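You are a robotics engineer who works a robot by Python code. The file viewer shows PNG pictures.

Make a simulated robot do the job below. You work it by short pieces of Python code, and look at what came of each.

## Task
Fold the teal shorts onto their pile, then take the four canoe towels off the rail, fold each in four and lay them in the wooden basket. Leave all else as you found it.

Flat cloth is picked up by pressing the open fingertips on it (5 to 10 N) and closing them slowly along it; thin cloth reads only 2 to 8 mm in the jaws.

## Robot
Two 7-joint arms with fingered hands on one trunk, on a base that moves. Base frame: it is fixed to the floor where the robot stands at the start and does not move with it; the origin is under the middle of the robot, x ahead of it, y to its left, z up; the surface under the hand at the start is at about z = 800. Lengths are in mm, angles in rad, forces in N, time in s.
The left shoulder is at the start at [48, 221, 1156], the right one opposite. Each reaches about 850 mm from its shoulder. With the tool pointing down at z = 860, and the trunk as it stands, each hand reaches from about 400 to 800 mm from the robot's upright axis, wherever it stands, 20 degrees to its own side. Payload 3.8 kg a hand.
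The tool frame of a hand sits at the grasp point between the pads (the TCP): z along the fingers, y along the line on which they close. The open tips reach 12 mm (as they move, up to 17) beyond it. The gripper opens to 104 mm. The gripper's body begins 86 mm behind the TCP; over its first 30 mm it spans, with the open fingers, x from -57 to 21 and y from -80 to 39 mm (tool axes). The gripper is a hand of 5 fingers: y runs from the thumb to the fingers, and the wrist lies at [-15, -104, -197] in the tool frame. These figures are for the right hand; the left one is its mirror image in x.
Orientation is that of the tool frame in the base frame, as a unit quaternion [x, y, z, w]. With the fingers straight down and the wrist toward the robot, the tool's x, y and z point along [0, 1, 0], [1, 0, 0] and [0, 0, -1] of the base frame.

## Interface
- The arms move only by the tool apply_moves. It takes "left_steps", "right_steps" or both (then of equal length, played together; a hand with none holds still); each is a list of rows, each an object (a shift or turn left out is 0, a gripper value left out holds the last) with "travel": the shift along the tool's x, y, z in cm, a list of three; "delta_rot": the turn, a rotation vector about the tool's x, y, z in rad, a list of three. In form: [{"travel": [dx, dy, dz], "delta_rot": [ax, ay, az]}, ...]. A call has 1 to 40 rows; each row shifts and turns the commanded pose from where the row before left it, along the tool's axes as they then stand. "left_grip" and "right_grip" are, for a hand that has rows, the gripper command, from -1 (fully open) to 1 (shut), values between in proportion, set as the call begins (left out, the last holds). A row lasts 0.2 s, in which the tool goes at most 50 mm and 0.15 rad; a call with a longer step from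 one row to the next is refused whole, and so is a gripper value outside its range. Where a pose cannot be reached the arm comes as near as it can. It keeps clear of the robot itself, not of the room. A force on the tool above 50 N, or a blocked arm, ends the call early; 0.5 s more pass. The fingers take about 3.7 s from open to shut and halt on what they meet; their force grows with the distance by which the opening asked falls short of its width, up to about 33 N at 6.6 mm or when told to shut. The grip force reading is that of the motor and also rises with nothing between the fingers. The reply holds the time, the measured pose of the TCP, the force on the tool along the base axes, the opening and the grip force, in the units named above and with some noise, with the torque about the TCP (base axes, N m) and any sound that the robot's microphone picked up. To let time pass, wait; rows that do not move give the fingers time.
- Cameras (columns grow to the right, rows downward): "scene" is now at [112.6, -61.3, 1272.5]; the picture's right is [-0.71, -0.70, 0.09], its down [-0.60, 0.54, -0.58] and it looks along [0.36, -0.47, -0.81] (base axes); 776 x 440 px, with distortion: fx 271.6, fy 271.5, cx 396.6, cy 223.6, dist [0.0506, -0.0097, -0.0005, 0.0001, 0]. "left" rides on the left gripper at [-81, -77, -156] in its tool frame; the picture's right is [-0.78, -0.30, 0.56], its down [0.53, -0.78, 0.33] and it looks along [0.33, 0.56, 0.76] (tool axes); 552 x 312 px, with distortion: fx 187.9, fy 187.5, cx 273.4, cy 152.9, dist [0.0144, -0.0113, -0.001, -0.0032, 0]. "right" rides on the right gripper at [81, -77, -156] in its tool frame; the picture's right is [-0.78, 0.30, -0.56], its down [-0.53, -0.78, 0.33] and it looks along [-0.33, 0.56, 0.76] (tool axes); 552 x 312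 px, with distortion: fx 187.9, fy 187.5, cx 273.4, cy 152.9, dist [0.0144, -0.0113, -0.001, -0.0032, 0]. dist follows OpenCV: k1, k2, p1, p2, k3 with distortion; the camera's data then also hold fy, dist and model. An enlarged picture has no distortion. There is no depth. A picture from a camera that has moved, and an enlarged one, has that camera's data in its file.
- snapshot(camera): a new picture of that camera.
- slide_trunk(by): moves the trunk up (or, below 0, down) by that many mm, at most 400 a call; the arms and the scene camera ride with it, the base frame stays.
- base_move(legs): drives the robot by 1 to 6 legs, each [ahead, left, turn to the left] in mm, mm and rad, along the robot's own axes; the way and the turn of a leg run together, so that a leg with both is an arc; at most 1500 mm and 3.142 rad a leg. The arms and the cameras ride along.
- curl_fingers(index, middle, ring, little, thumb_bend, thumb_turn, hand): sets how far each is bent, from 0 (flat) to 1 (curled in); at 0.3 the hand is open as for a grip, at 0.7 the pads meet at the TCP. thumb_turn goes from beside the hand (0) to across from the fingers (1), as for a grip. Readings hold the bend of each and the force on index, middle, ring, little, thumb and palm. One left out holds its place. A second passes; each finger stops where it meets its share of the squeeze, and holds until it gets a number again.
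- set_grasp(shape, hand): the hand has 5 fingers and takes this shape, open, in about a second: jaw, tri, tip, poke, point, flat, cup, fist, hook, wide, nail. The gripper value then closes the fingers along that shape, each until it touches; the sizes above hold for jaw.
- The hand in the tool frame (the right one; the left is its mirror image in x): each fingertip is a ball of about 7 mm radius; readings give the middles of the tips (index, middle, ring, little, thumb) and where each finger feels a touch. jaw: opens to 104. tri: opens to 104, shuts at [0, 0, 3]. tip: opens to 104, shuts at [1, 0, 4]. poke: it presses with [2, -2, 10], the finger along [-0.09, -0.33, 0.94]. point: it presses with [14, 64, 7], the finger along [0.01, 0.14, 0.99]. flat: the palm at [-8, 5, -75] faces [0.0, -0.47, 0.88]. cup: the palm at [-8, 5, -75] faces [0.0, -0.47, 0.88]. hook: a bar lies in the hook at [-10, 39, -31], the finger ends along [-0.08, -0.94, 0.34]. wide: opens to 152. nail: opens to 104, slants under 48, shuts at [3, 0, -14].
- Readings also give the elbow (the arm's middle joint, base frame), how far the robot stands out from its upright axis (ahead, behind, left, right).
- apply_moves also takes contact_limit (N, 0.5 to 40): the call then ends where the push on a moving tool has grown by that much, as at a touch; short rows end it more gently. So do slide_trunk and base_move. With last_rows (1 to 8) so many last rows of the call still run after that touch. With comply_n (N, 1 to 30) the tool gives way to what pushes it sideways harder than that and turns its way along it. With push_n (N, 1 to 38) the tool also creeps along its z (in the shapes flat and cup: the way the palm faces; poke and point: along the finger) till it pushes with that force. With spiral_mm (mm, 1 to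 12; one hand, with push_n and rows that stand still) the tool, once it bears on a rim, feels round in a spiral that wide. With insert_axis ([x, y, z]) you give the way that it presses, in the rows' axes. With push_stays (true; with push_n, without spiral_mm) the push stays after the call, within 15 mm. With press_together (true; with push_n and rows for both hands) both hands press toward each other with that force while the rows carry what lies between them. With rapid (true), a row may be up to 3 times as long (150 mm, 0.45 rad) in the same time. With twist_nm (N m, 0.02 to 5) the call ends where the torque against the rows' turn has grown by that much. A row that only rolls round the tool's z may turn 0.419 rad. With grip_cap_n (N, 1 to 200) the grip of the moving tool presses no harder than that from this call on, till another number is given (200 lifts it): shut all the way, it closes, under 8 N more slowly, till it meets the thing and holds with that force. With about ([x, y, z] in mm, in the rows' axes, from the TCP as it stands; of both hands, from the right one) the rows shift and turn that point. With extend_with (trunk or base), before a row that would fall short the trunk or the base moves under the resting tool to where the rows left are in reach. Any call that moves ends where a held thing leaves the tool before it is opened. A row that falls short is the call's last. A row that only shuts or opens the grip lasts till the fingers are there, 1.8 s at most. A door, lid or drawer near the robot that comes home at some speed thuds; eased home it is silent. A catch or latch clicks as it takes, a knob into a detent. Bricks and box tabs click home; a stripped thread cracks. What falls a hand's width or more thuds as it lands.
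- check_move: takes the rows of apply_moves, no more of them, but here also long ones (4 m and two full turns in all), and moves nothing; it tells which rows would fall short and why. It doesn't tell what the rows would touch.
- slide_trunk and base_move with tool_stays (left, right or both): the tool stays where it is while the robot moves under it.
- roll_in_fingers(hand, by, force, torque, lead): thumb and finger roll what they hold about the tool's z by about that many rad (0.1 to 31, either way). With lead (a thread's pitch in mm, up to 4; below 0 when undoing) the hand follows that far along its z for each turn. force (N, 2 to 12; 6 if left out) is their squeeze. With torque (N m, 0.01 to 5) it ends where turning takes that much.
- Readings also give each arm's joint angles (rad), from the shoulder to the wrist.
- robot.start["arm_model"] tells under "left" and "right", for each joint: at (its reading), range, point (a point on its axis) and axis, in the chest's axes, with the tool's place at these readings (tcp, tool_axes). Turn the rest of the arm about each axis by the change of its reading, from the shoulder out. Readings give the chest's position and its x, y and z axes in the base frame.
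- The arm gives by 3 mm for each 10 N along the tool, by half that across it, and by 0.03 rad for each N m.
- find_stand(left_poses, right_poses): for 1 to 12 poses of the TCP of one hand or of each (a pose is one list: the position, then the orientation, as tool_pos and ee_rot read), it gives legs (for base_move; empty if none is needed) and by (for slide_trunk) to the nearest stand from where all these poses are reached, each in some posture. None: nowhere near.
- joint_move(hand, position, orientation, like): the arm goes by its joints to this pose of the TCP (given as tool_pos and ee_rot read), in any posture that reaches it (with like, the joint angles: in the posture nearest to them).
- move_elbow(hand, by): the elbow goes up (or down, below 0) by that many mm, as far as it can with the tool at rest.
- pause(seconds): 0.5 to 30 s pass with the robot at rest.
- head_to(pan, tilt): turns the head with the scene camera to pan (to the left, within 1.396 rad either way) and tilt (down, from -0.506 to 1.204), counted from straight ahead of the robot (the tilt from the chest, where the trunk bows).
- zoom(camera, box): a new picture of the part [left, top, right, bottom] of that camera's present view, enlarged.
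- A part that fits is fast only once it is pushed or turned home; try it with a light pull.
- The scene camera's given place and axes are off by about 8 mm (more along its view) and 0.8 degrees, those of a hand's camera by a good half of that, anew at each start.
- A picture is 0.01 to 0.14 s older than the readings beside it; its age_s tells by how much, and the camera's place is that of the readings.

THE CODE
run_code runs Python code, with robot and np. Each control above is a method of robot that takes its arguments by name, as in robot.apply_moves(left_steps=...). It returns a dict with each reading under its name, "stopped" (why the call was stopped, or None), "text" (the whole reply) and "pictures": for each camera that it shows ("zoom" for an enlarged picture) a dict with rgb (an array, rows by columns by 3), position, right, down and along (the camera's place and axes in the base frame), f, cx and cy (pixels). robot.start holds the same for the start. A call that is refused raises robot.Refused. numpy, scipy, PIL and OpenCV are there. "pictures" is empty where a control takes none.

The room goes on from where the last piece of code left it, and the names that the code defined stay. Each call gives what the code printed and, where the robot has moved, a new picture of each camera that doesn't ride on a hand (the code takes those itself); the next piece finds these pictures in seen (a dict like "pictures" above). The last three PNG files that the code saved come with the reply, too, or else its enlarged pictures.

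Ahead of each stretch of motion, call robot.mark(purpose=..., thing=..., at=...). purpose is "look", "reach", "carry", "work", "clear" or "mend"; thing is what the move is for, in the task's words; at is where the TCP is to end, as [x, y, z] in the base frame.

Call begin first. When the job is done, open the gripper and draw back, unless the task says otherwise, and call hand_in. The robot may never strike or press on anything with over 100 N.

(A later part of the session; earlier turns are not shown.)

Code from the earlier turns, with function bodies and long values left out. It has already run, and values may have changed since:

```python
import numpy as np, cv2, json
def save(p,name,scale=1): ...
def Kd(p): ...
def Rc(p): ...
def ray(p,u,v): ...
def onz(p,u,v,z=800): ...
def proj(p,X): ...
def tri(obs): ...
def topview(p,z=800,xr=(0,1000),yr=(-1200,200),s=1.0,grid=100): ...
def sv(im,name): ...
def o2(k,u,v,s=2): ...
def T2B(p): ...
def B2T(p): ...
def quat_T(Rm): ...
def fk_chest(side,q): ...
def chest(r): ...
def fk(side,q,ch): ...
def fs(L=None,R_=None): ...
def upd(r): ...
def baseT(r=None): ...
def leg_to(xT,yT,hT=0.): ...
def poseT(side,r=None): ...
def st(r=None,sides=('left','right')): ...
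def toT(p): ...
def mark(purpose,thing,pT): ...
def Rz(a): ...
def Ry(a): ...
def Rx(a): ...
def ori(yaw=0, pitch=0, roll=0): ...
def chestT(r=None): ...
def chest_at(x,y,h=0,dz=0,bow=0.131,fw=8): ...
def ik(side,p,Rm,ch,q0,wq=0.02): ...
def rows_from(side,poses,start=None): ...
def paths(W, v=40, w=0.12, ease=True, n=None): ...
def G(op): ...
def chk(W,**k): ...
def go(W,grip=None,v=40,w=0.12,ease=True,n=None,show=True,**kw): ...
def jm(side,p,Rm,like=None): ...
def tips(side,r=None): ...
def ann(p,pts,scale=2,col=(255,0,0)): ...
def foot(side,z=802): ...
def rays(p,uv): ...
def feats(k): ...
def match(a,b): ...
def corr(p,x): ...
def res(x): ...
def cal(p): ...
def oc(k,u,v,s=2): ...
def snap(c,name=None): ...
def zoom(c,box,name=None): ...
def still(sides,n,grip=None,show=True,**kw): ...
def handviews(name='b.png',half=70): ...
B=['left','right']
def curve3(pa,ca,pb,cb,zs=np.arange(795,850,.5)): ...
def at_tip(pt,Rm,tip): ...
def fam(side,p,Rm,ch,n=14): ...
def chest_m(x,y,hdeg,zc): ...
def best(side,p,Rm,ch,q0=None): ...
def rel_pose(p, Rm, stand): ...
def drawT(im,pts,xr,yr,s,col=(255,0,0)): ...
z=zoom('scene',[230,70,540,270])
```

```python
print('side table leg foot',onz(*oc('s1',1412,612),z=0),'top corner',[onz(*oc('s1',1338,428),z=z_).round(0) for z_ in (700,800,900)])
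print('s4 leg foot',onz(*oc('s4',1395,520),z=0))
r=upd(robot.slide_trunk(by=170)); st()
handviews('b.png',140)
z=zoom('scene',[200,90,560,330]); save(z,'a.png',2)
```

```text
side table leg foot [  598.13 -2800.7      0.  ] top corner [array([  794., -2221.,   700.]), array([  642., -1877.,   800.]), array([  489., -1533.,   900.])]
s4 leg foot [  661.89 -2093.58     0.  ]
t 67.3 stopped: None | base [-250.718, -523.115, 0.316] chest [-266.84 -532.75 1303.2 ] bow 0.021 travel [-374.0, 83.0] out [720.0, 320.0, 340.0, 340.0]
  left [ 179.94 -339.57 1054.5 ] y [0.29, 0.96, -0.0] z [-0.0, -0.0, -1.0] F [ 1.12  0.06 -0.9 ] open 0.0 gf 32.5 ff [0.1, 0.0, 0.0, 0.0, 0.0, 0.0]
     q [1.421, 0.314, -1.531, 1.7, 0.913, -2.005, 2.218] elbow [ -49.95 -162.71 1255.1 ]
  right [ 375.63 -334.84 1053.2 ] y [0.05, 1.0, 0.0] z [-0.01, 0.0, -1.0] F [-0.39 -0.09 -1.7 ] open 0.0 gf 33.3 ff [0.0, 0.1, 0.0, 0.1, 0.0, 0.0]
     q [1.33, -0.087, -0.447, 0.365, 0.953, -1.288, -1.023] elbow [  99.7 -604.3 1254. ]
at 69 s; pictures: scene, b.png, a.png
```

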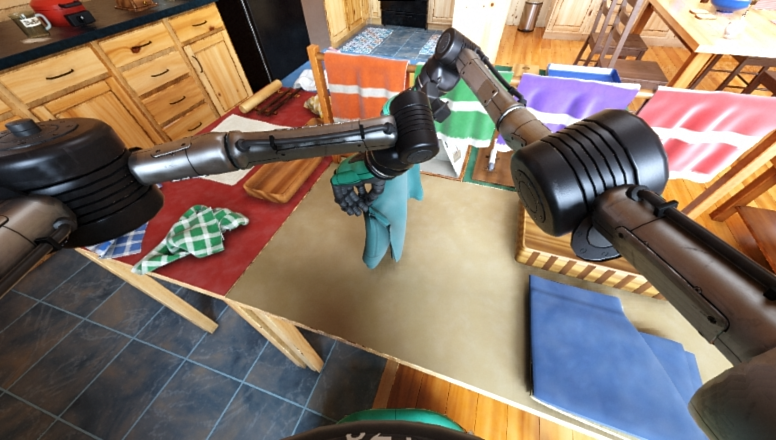

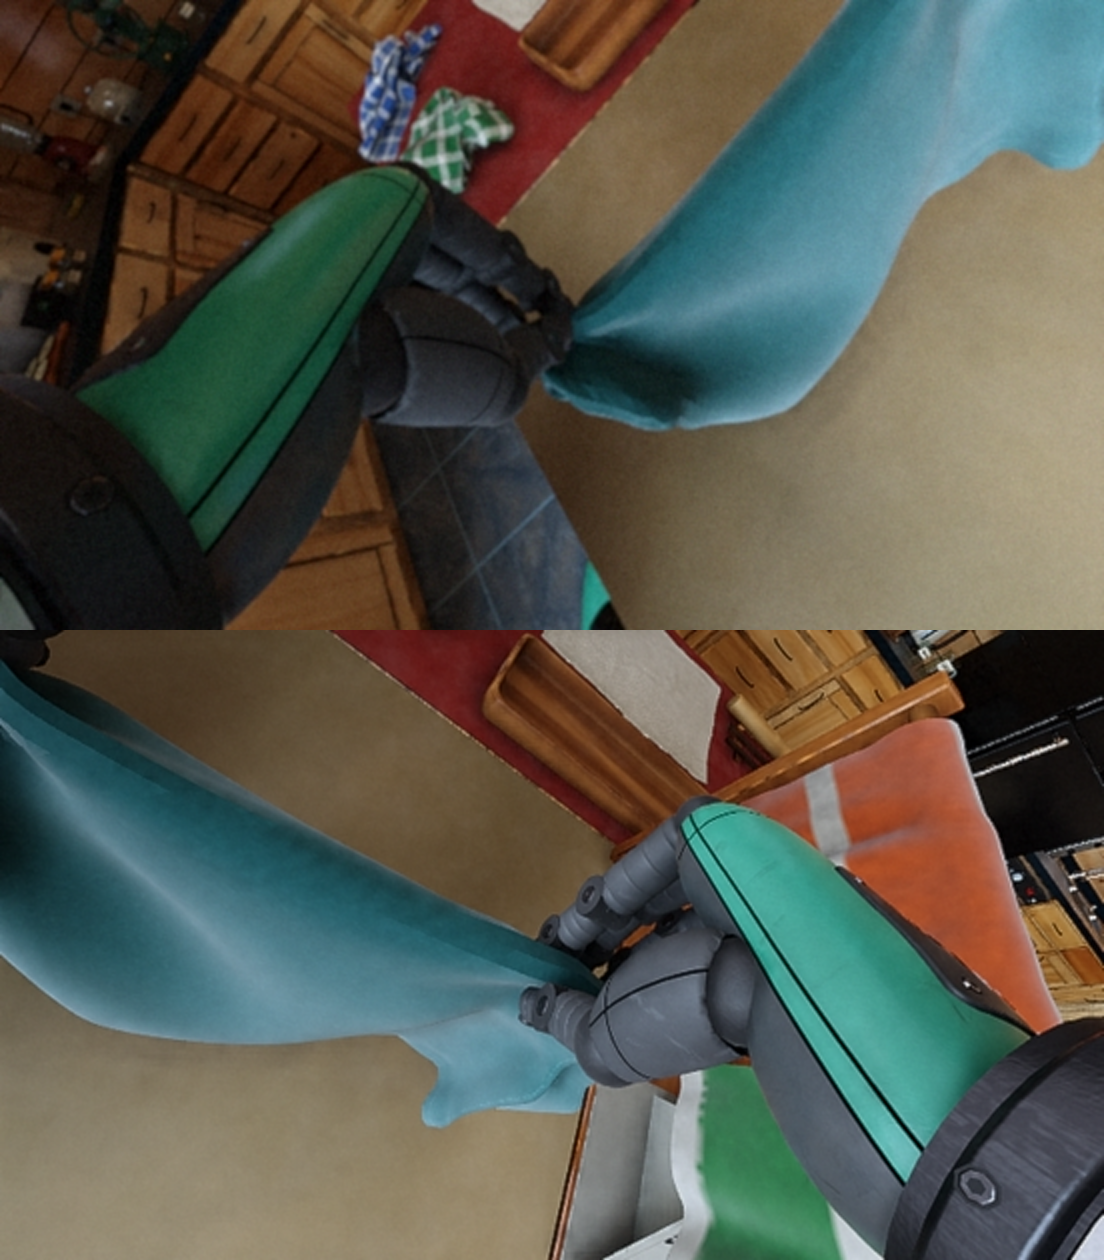

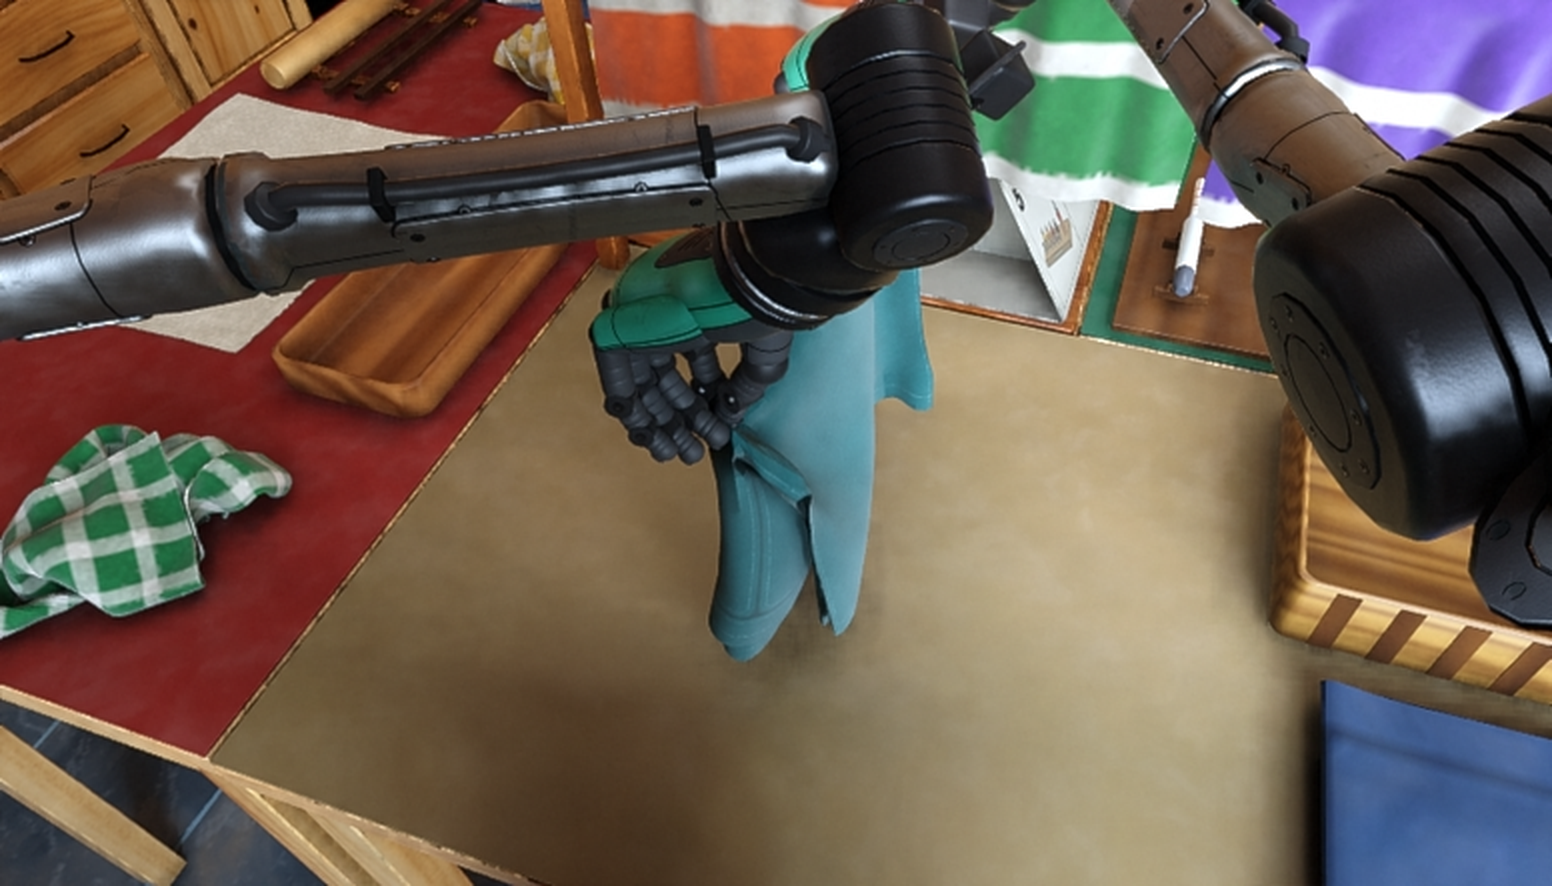

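```python
def rigid(mid1,dyaw,n=6,lift=None):
    pl,Rl=poseT('left');pr,Rr=poseT('right');m0=(pl+pr)/2; W={'left':[],'right':[]}
    for t in np.linspace(0,1,n+1)[1:]:
        m=m0+(np.array(mid1)-m0)*t
        if lift: m[2]=m0[2]+(mid1[2]-m0[2])*min(1,t*lift)
        Q=Rz(dyaw*t); W['left'].append((m+Q@(pl-m0),Q@Rl)); W['right'].append((m+Q@(pr-m0),Q@Rr))
    return W
ST=(-325,-838,0)
pl,pr=poseT('left')[0],poseT('right')[0]; a=np.degrees(np.arctan2(*(pr-pl)[1::-1]))
mid=rel_pose([250,-838,1085],ori(),ST)[0]
W=rigid(mid,-90-a+np.degrees(baseT()[2]),lift=1.5); print(mid,a)
r=chk(W,v=25,w=0.08)
if r['text'].startswith('every'):
    mark('carry','teal shorts',[250,-838,1085])
    go(W,v=25,w=0.08)
    r=upd(robot.base_move(legs=[leg_to(*ST)])); st()
    handviews('b.png',140)
    z=zoom('scene',[220,90,580,380],'z10'); save(z,'a.png',2)
```

```text
[ 295.72 -344.15 1085.  ] 1.3858550903939004
17 rows: every row is in reach
left fingertips at the last pose, as now bent (base frame): [[525.0, -328.0, 1081.0], [516.0, -308.0, 1086.0], [522.0, -292.0, 1087.0], [528.0, -278.0, 1100.0], [516.0, -324.0, 1087.0]]
right fingertips at the last pose, as now bent (base frame): [[534.0, -508.0, 1082.0], [535.0, -525.0, 1082.0], [533.0, -541.0, 1085.0], [534.0, -557.0, 1098.0], [516.0, -514.0, 1083.0]]
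t 73.8 stopped: None | base [-250.718, -523.115, 0.316] chest [-267.71 -532.55 1303.9 ] bow 0.020 travel [-374.0, 83.0] out [620.0, 320.0, 460.0, 360.0]
  left [ 264.44 -251.02 1087.  ] y [1.0, -0.0, -0.01] z [-0.01, -0.0, -1.0] F [ 0.39 -1.24 -0.8 ] open 0.0 gf 32.8 ff [0.1, 0.1, 0.0, 0.0, 0.0, 0.0]
     q [1.567, 0.716, -1.592, 1.637, 1.148, -1.025, 0.719] elbow [-125.39  -74.52 1297.  ]
  right [ 325.4  -436.81 1085.7 ] y [0.97, 0.24, 0.0] z [0.0, 0.0, -1.0] F [ 0.06  0.63 -1.4 ] open 0.0 gf 32.4 ff [0.1, 0.1, 0.0, 0.0, 0.1, 0.1]
     q [0.843, 0.298, -0.635, 1.66, 0.309, -1.649, 0.691] elbow [  74.64 -725.13 1128.  ]
   left joints allow a turn about the tool's z of : [1.745, -2.269]
   right joints allow a turn about the tool's z of : [1.222, -2.094]
t 77.1 stopped: None | base [-318.49, -841.417, 0.009] chest [-357.28 -816.62 1305.6 ] bow 0.009 travel [-374.0, 82.0] out [620.0, 370.0, 460.0, 350.0]
  left [ 247.67 -739.37 1089.2 ] y [0.95, -0.32, -0.01] z [-0.01, 0.0, -1.0] F [-0.18 -0.56 -0.8 ] open 0.0 gf 33.1 ff [0.1, 0.0, 0.0, 0.0, 0.1, 0.0]
     q [1.569, 0.63, -1.6, 1.566, 1.14, -1.042, 0.73] elbow [ -50.99 -474.29 1297.  ]
  right [ 248.74 -935.21 1088.5 ] y [1.0, -0.08, 0.01] z [0.01, -0.0, -1.0] F [ 0.15  0.65 -1.2 ] open 0.0 gf 33.0 ff [0.0, 0.0, 0.0, 0.1, 0.1, 0.1]
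     q [0.829, 0.33, -0.604, 1.634, 0.335, -1.6, 0.665] elbow [  -82.12 -1143.09  1127.1 ]
at 78 s; pictures: scene, b.png, a.png
```

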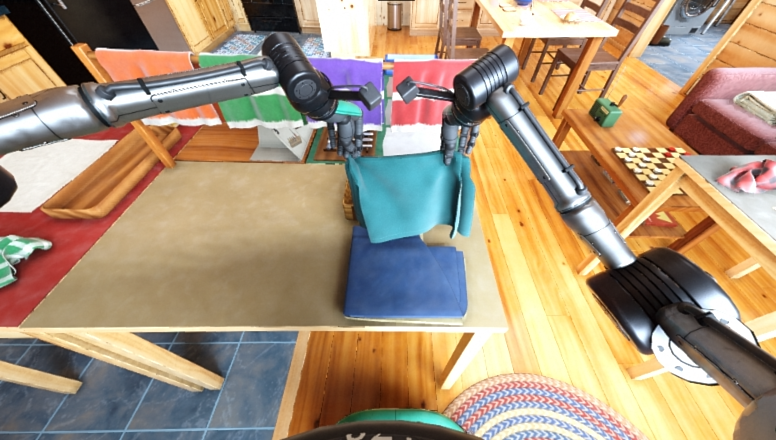

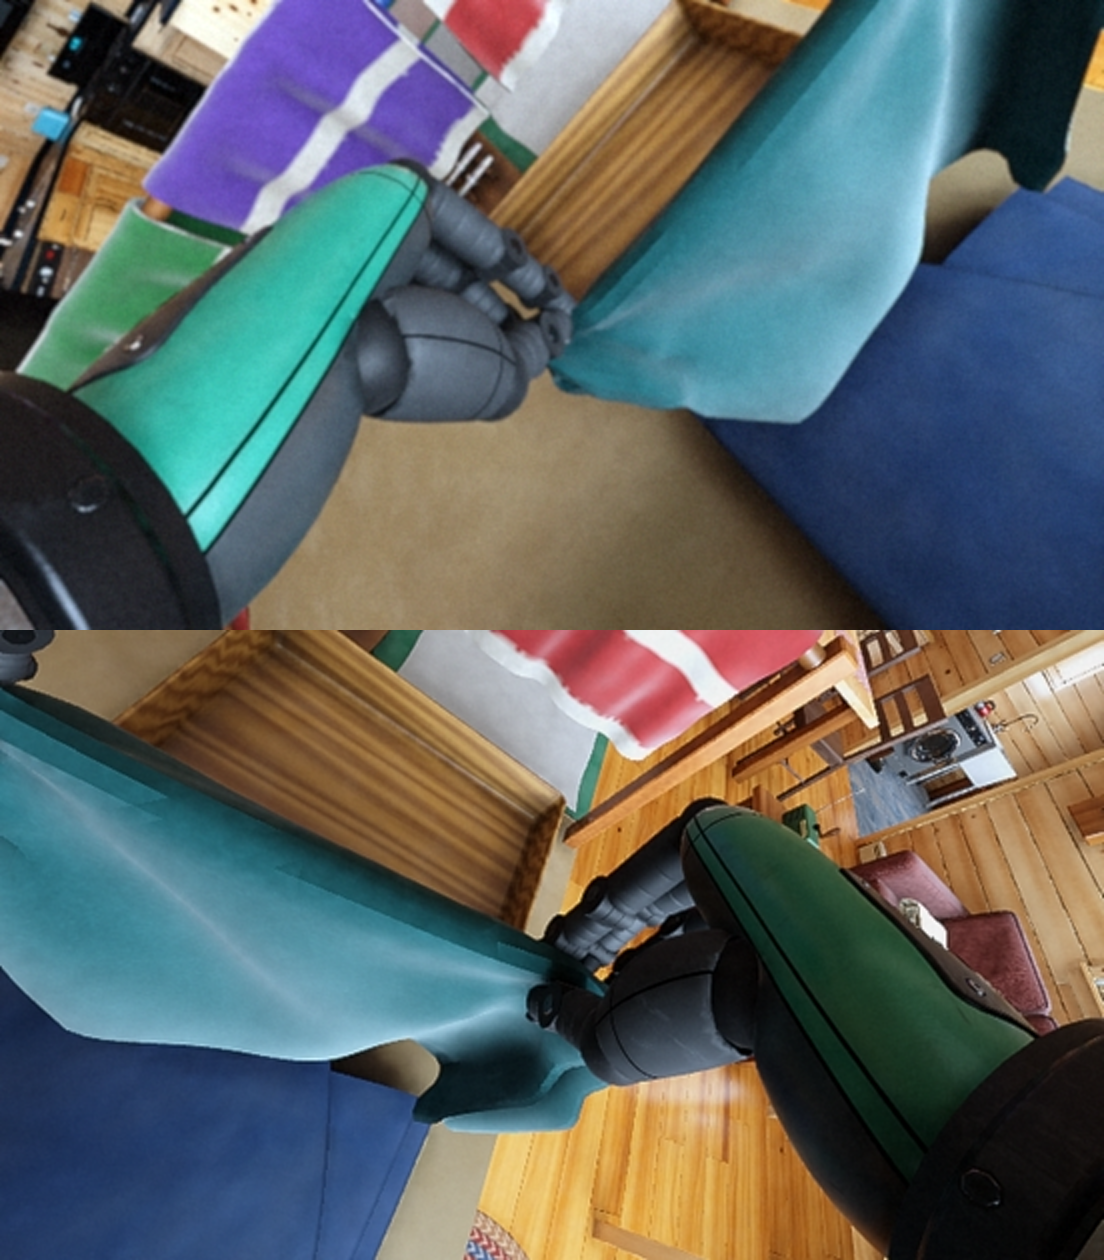

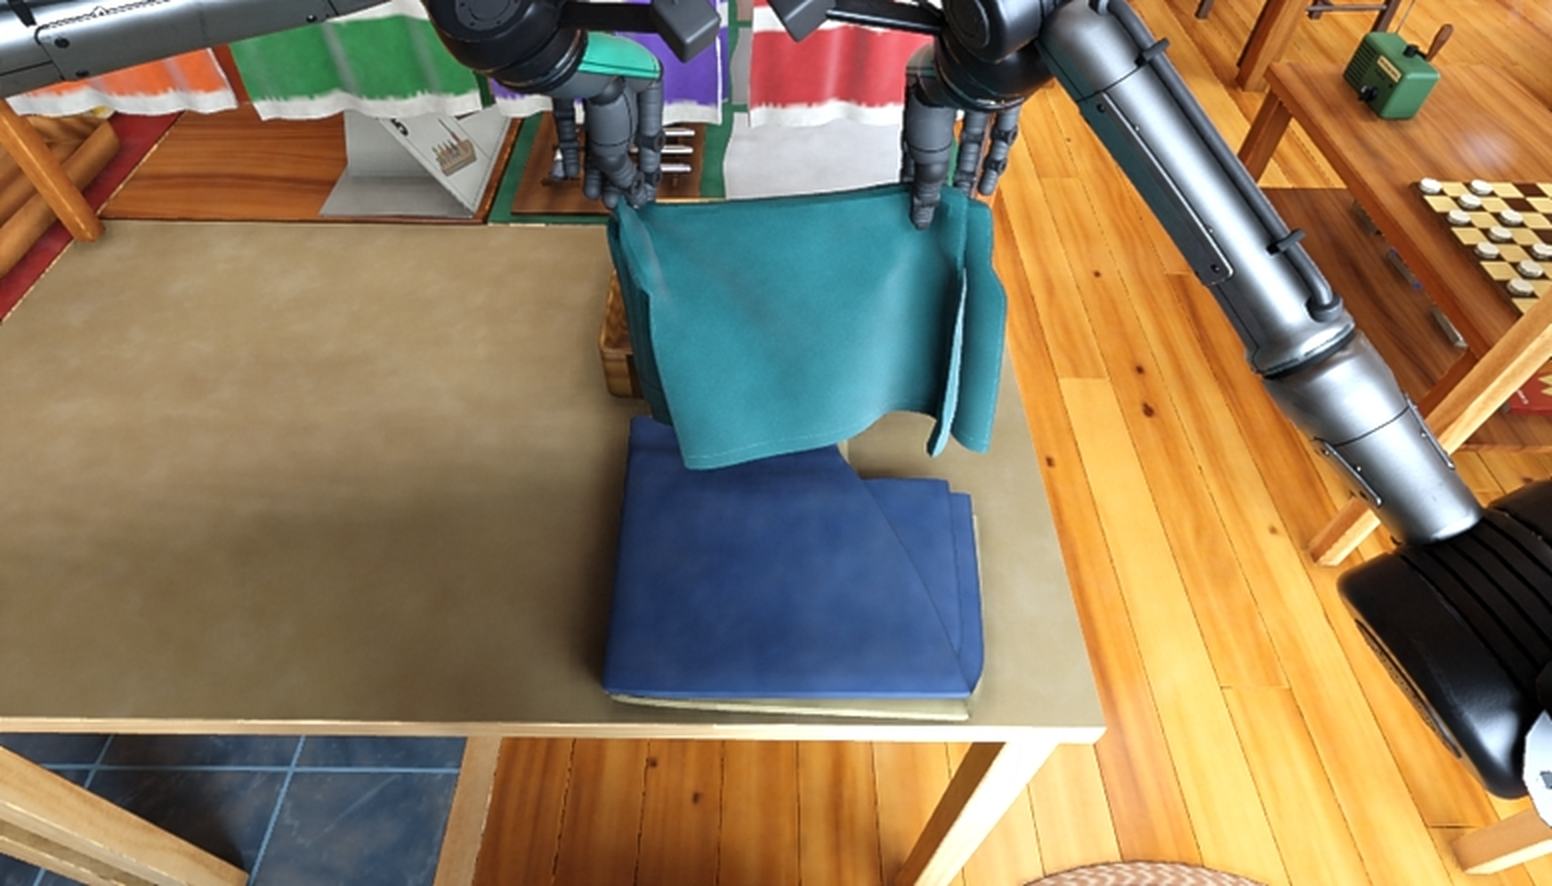

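```python
print(chestT()[1].round(3))
X,e=tri([oc('z10',688,468),oc('hleft',800,422),oc('hright',70,1030-630)]); print('hem L',X,e)
X,e=tri([oc('z10',934,456),oc('hleft',1033,190),oc('hright',418,1120-630)]); print('hem R',X,e)
for uv in [(631,418),(605,692),(967,697),(970,493)]: print(onz(*oc('z10',*uv),z=826))
def layW(x0,x1,z0,z1,yl,yr,dy=0,pitch=30,yawl=-17,yawr=-3):
    W={'left':[],'right':[]}
    for s,y,yw in (('left',yl,yawl),('right',yr,yawr)):
        W[s]=[([x0,y+dy,z0+12],ori(yw,0)),([x0-38,y+dy*.45,z0-22],ori(yw,4)),([(x0-38+x1)/2,y+dy*.1,(z0-22+z1)/2],ori(yw,pitch*.6)),([x1,y,z1],ori(yw,pitch))]
    return W
W=layW(268,48,1050,853,-738,-933,dy=-18)
chk(W,v=25)
```

```text
[[ 1.   -0.    0.01]
 [ 0.    1.    0.02]
 [-0.01 -0.02  1.  ]]
hem L [ 187.65 -772.61  862.09] [1.8095305957145267, 4.971529224499428, 4.971810854350438]
hem R [ 192.87 -978.58  872.8 ] [1.326484141673875, 5.362598929406577, 6.381119324099673]
[ 272.21 -710.94  826.  ]
[   9.58 -717.5   826.  ]
[   5.47 -983.54  826.  ]
[  187.83 -1016.1    826.  ]
15 rows: every row is in reach
left fingertips at the last pose, as now bent (base frame): [[203.0, -760.0, 851.0], [196.0, -736.0, 851.0], [208.0, -723.0, 856.0], [210.0, -709.0, 870.0], [194.0, -752.0, 853.0]]
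right fingertips at the last pose, as now bent (base frame): [[156.0, -932.0, 850.0], [152.0, -948.0, 847.0], [143.0, -962.0, 850.0], [133.0, -976.0, 861.0], [139.0, -934.0, 842.0]]
at 81 s; pictures: scene
```

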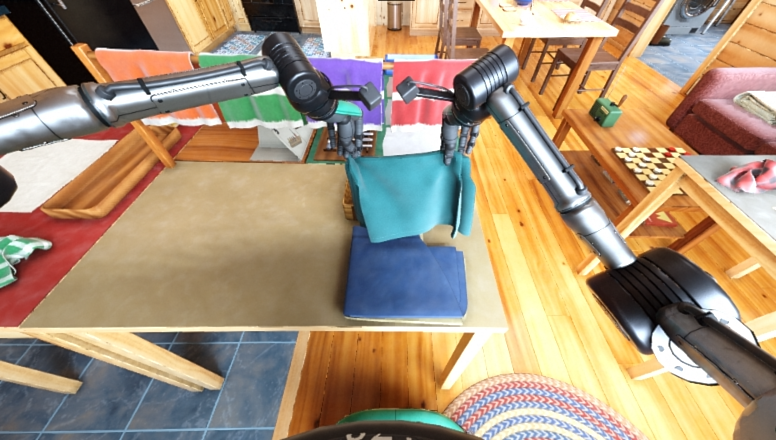

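```python
def LR(x,y,z,pitch,sep=196,yl=-17,yr=-3,dxr=0): return ([x,y+sep/2,z],ori(yl,pitch)),([x+dxr,y-sep/2,z],ori(yr,pitch))
def WW(L): return {'left':[a for a,b in L],'right':[b for a,b in L]}
mark('carry','teal shorts',[25,-834,852])
go(WW([LR(300,-850,1080,0),LR(304,-852,1054,3),LR(240,-845,1046,8),LR(190,-838,1020,12)]),v=22)
handviews('b.png',140)
z=zoom('scene',[270,130,530,360]); save(z,'a.png',2)
```

```text
t 84.5 stopped: None | base [-318.518, -841.732, 0.007] chest [-356.64 -819.35 1305.6 ] bow 0.009 travel [-374.0, 82.0] out [550.0, 370.0, 500.0, 400.0]
  left [ 192.38 -743.62 1018.4 ] y [0.94, -0.29, 0.2] z [0.21, 0.0, -0.98] F [-0.18 -0.56 -0.8 ] open 0.0 gf 33.0 ff [0.0, 0.0, 0.0, 0.0, 0.1, 0.0]
     q [1.396, 0.78, -1.689, 1.925, 0.548, -0.993, 1.164] elbow [ -81.17 -438.03 1256.1 ]
  right [ 191.32 -939.13 1018.4 ] y [0.98, -0.05, 0.21] z [0.21, 0.0, -0.98] F [ 0.08  0.53 -0.7 ] open 0.0 gf 33.3 ff [0.0, 0.0, 0.0, 0.0, 0.0, 0.0]
     q [0.482, 0.506, -0.667, 1.969, 0.108, -1.37, 0.843] elbow [ -163.71 -1189.77  1077.1 ]
   left joints allow a turn about the tool's z of : [0.698, -2.269]
   right joints allow a turn about the tool's z of : [1.396, -4.014]
at 85 s; pictures: scene, b.png, a.png
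```

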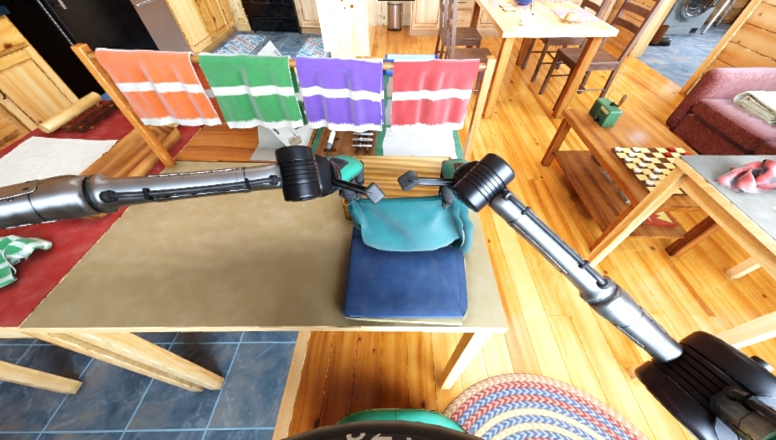

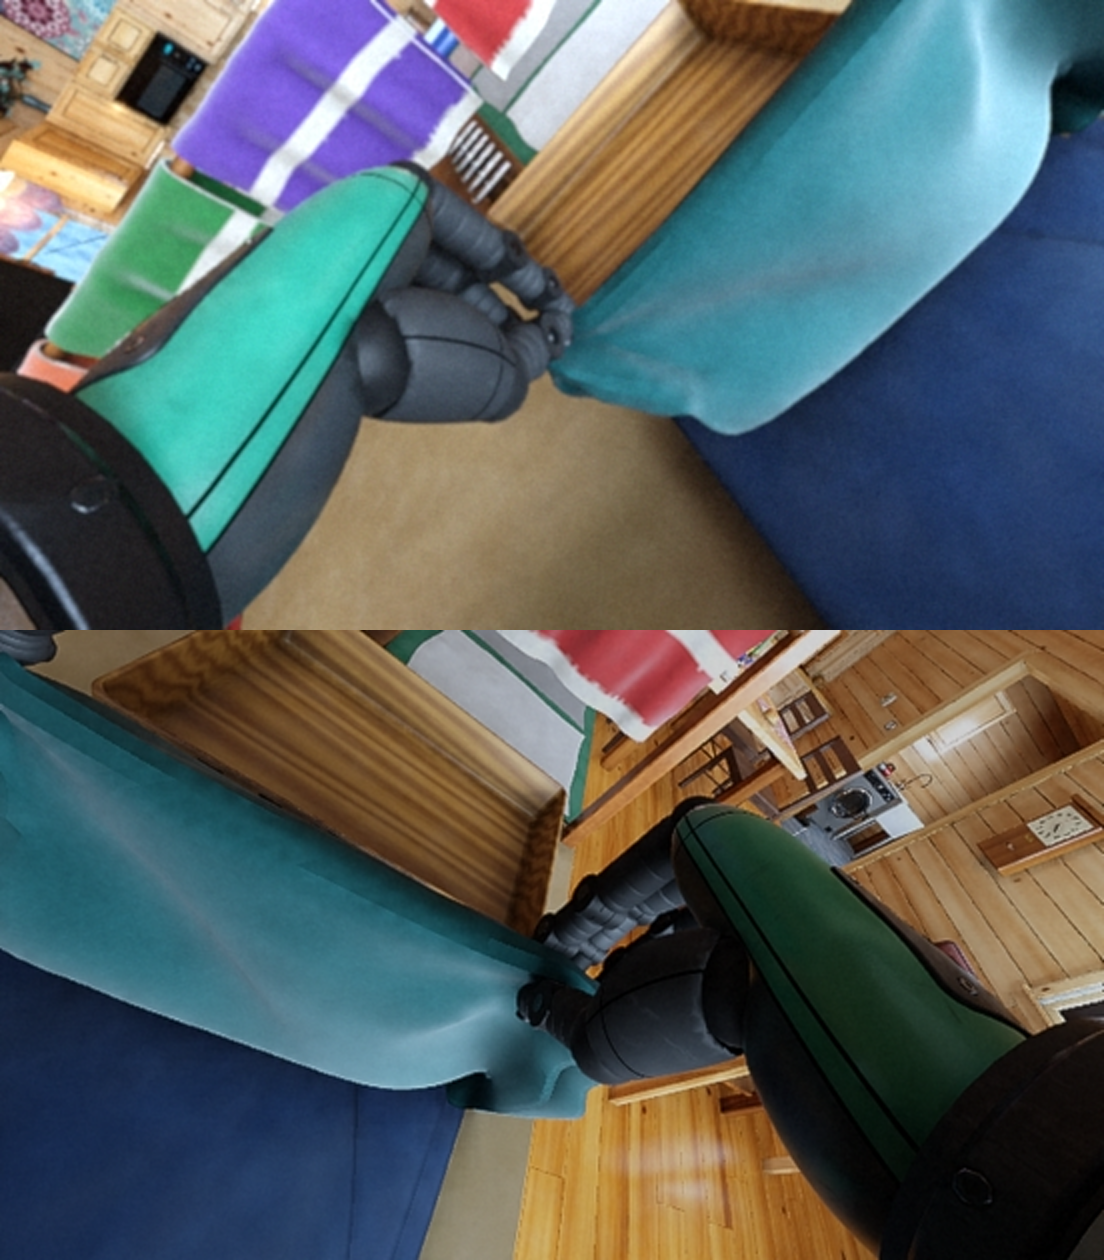

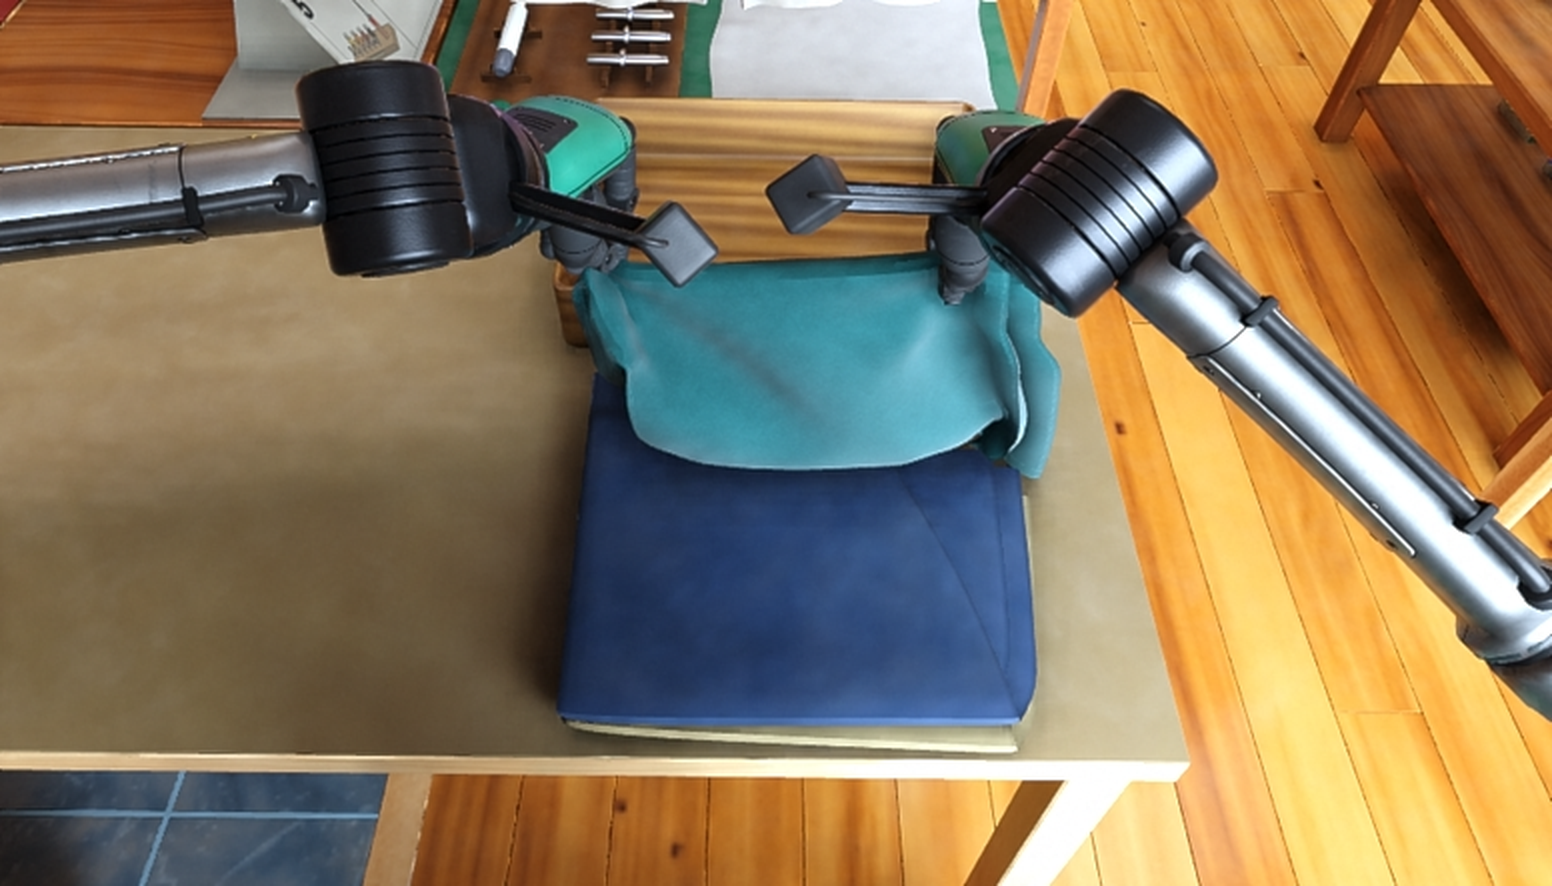

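```python
go(WW([LR(112,-834,952,20,dxr=4),LR(24,-832,853,30,dxr=10)]),v=22)
handviews('b.png',140)
z=zoom('scene',[290,170,510,350]); save(z,'a.png',2)
```

```text
t 87.4 stopped: None | base [-318.518, -841.732, 0.007] chest [-357.1  -819.15 1305.7 ] bow 0.008 travel [-374.0, 82.0] out [380.0, 370.0, 510.0, 440.0]
  left [  24.97 -734.52  853.6 ] y [0.83, -0.29, 0.48] z [0.5, -0.0, -0.87] F [1.07 0.25 1.2 ] open 0.0 gf 32.5 ff [0.0, 0.0, 0.0, 0.0, 0.1, 0.0]
     q [0.794, 0.838, -1.929, 2.047, -0.698, -1.23, 1.754] elbow [-160.29 -423.93 1142.  ]
  right [  34.94 -928.88  854.7 ] y [0.86, -0.05, 0.5] z [0.5, 0.0, -0.86] F [ 0.84 -0.52  2.9 ] open 0.0 gf 33.6 ff [0.0, 0.1, 0.1, 0.0, 0.0, 0.0]
     q [-0.091, 0.66, -0.965, 1.991, -0.942, -1.033, 1.607] elbow [ -312.54 -1224.8   1057.7 ]
   left joints allow a turn about the tool's z of : [1.571, -2.793]
   right joints allow a turn about the tool's z of : [1.396, -2.269]
at 88 s; pictures: scene, b.png, a.png
```

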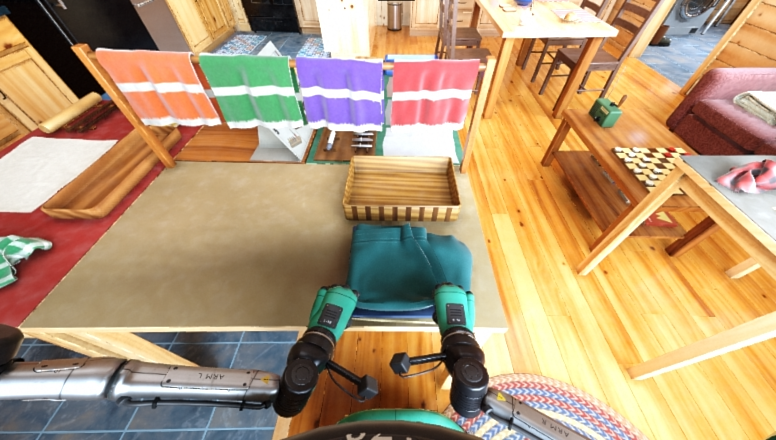

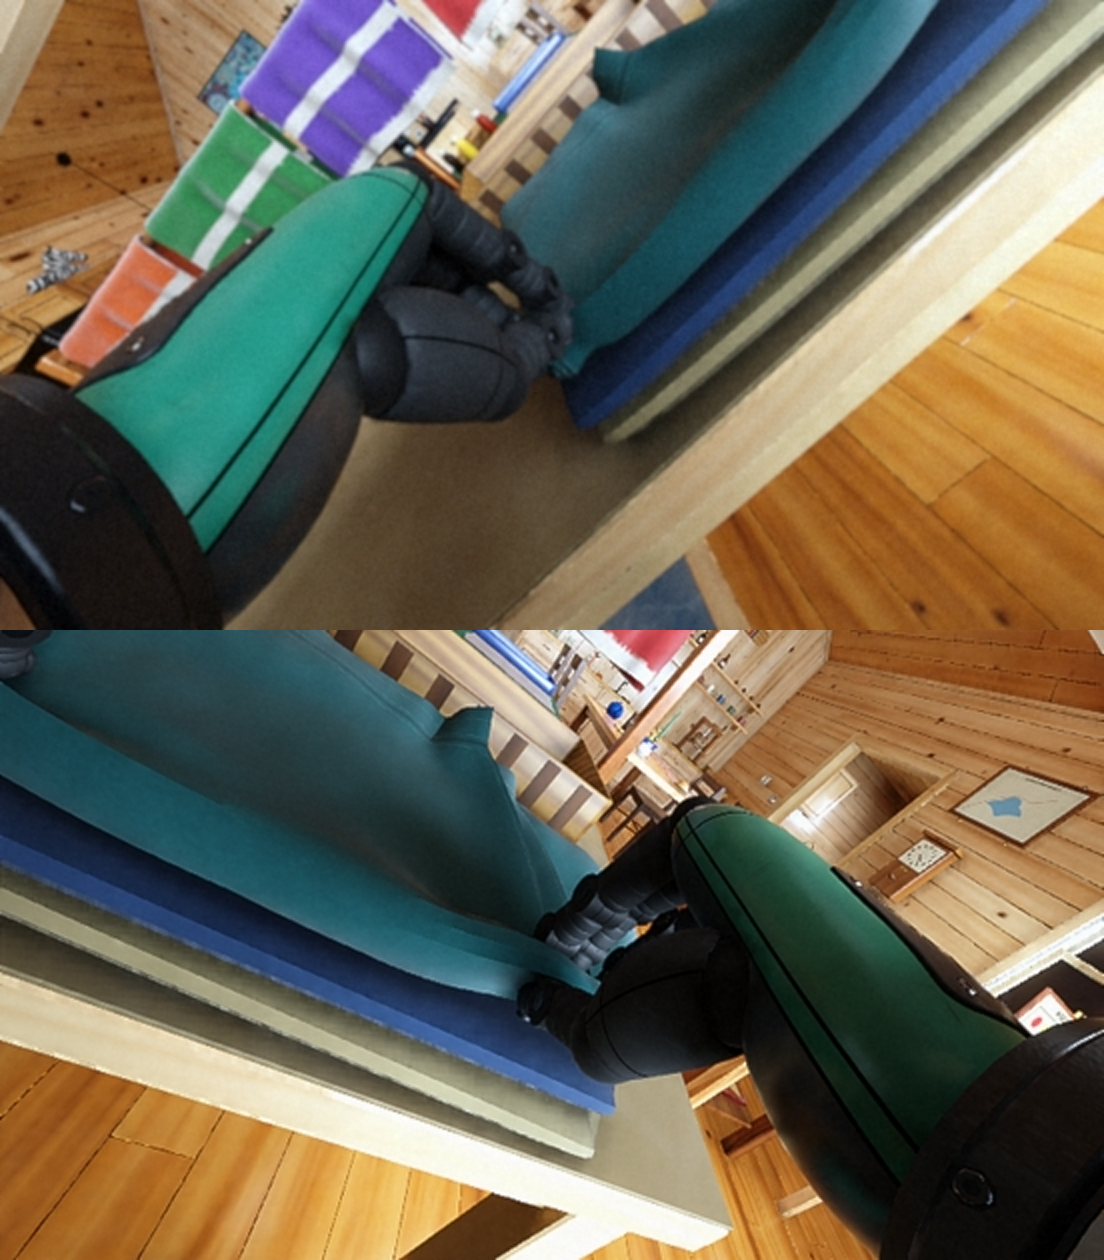

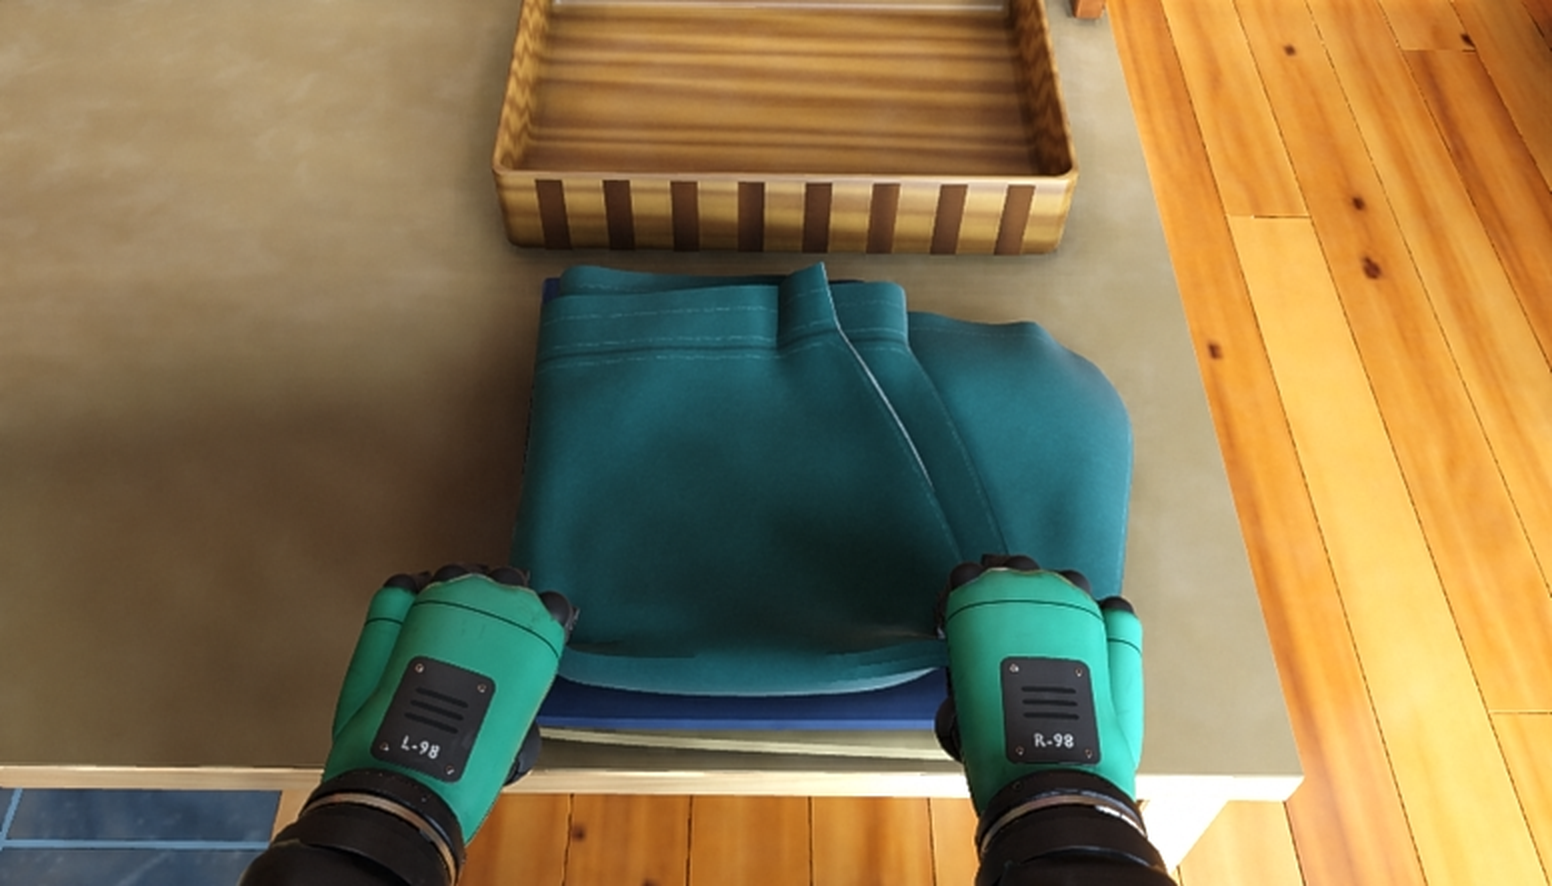

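```python
mark('clear','teal shorts',[0,-832,930])
go(WW([LR(18,-832,860,28,dxr=8)]),n=2,ease=False,show=False)
go(WW([LR(12,-832,864,24,dxr=6)]),grip=G(36),n=7,ease=False)
handviews('c.png',120)
go(WW([LR(-4,-832,885,22,sep=200),LR(0,-832,950,15,sep=250,yl=-15,yr=8)]),v=25)
handviews('b.png',150)
z=zoom('scene',[290,170,510,350],'z11'); save(z,'a.png',2)
```

```text
t 90.1 stopped: None | base [-318.518, -841.732, 0.007] chest [-357.41 -819.12 1306.2 ] bow 0.008 travel [-374.0, 82.0] out [380.0, 370.0, 520.0, 440.0]
  left [  11.48 -733.48  863.4 ] y [0.88, -0.29, 0.38] z [0.4, 0.0, -0.92] F [ 0.12 -0.07 -0.3 ] open 37.2 gf 0.0 ff [0.0, 0.1, 0.1, 0.1, 0.0, 0.0]
     q [0.826, 0.883, -1.908, 2.145, -0.541, -1.21, 1.67] elbow [-161.59 -414.89 1154.1 ]
  right [  16.8  -930.37  864.5 ] y [0.91, -0.05, 0.41] z [0.41, 0.0, -0.91] F [-0.03 -0.31 -0.4 ] open 36.5 gf 0.1 ff [0.0, 0.0, 0.0, 0.0, 0.0, 0.0]
     q [-0.099, 0.703, -0.953, 2.103, -0.766, -1.086, 1.477] elbow [ -312.71 -1236.34  1064.9 ]
   left joints allow a turn about the tool's z of : [1.396, -2.269]
   right joints allow a turn about the tool's z of : [1.222, -5.585]
t 92.2 stopped: None | base [-318.518, -841.732, 0.007] chest [-357.13 -819.46 1305.5 ] bow 0.009 travel [-374.0, 82.0] out [380.0, 370.0, 550.0, 500.0]
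  left [  -0.1  -707.33  950.9 ] y [0.93, -0.26, 0.26] z [0.27, 0.0, -0.96] F [-0.02  0.1  -0.1 ] open 37.2 gf 0.1 ff [0.1, 0.0, 0.0, 0.0, 0.0, 0.1]
     q [1.028, 1.098, -1.843, 2.471, -0.145, -1.232, 1.496] elbow [-174.73 -375.96 1212.  ]
  right [   0.65 -956.96  949.3 ] y [0.96, 0.13, 0.26] z [0.26, -0.0, -0.97] F [-0.05 -0.22  0.1 ] open 36.5 gf 0.0 ff [0.0, 0.1, 0.1, 0.0, 0.1, 0.0]
     q [-0.052, 0.977, -0.801, 2.464, -0.251, -1.157, 1.145] elbow [ -294.79 -1295.62  1121.1 ]
   left joints allow a turn about the tool's z of : [5.236, -0.873]
   right joints allow a turn about the tool's z of : [1.396, -5.411]
at 92 s; pictures: scene, c.png, b.png, a.png
```

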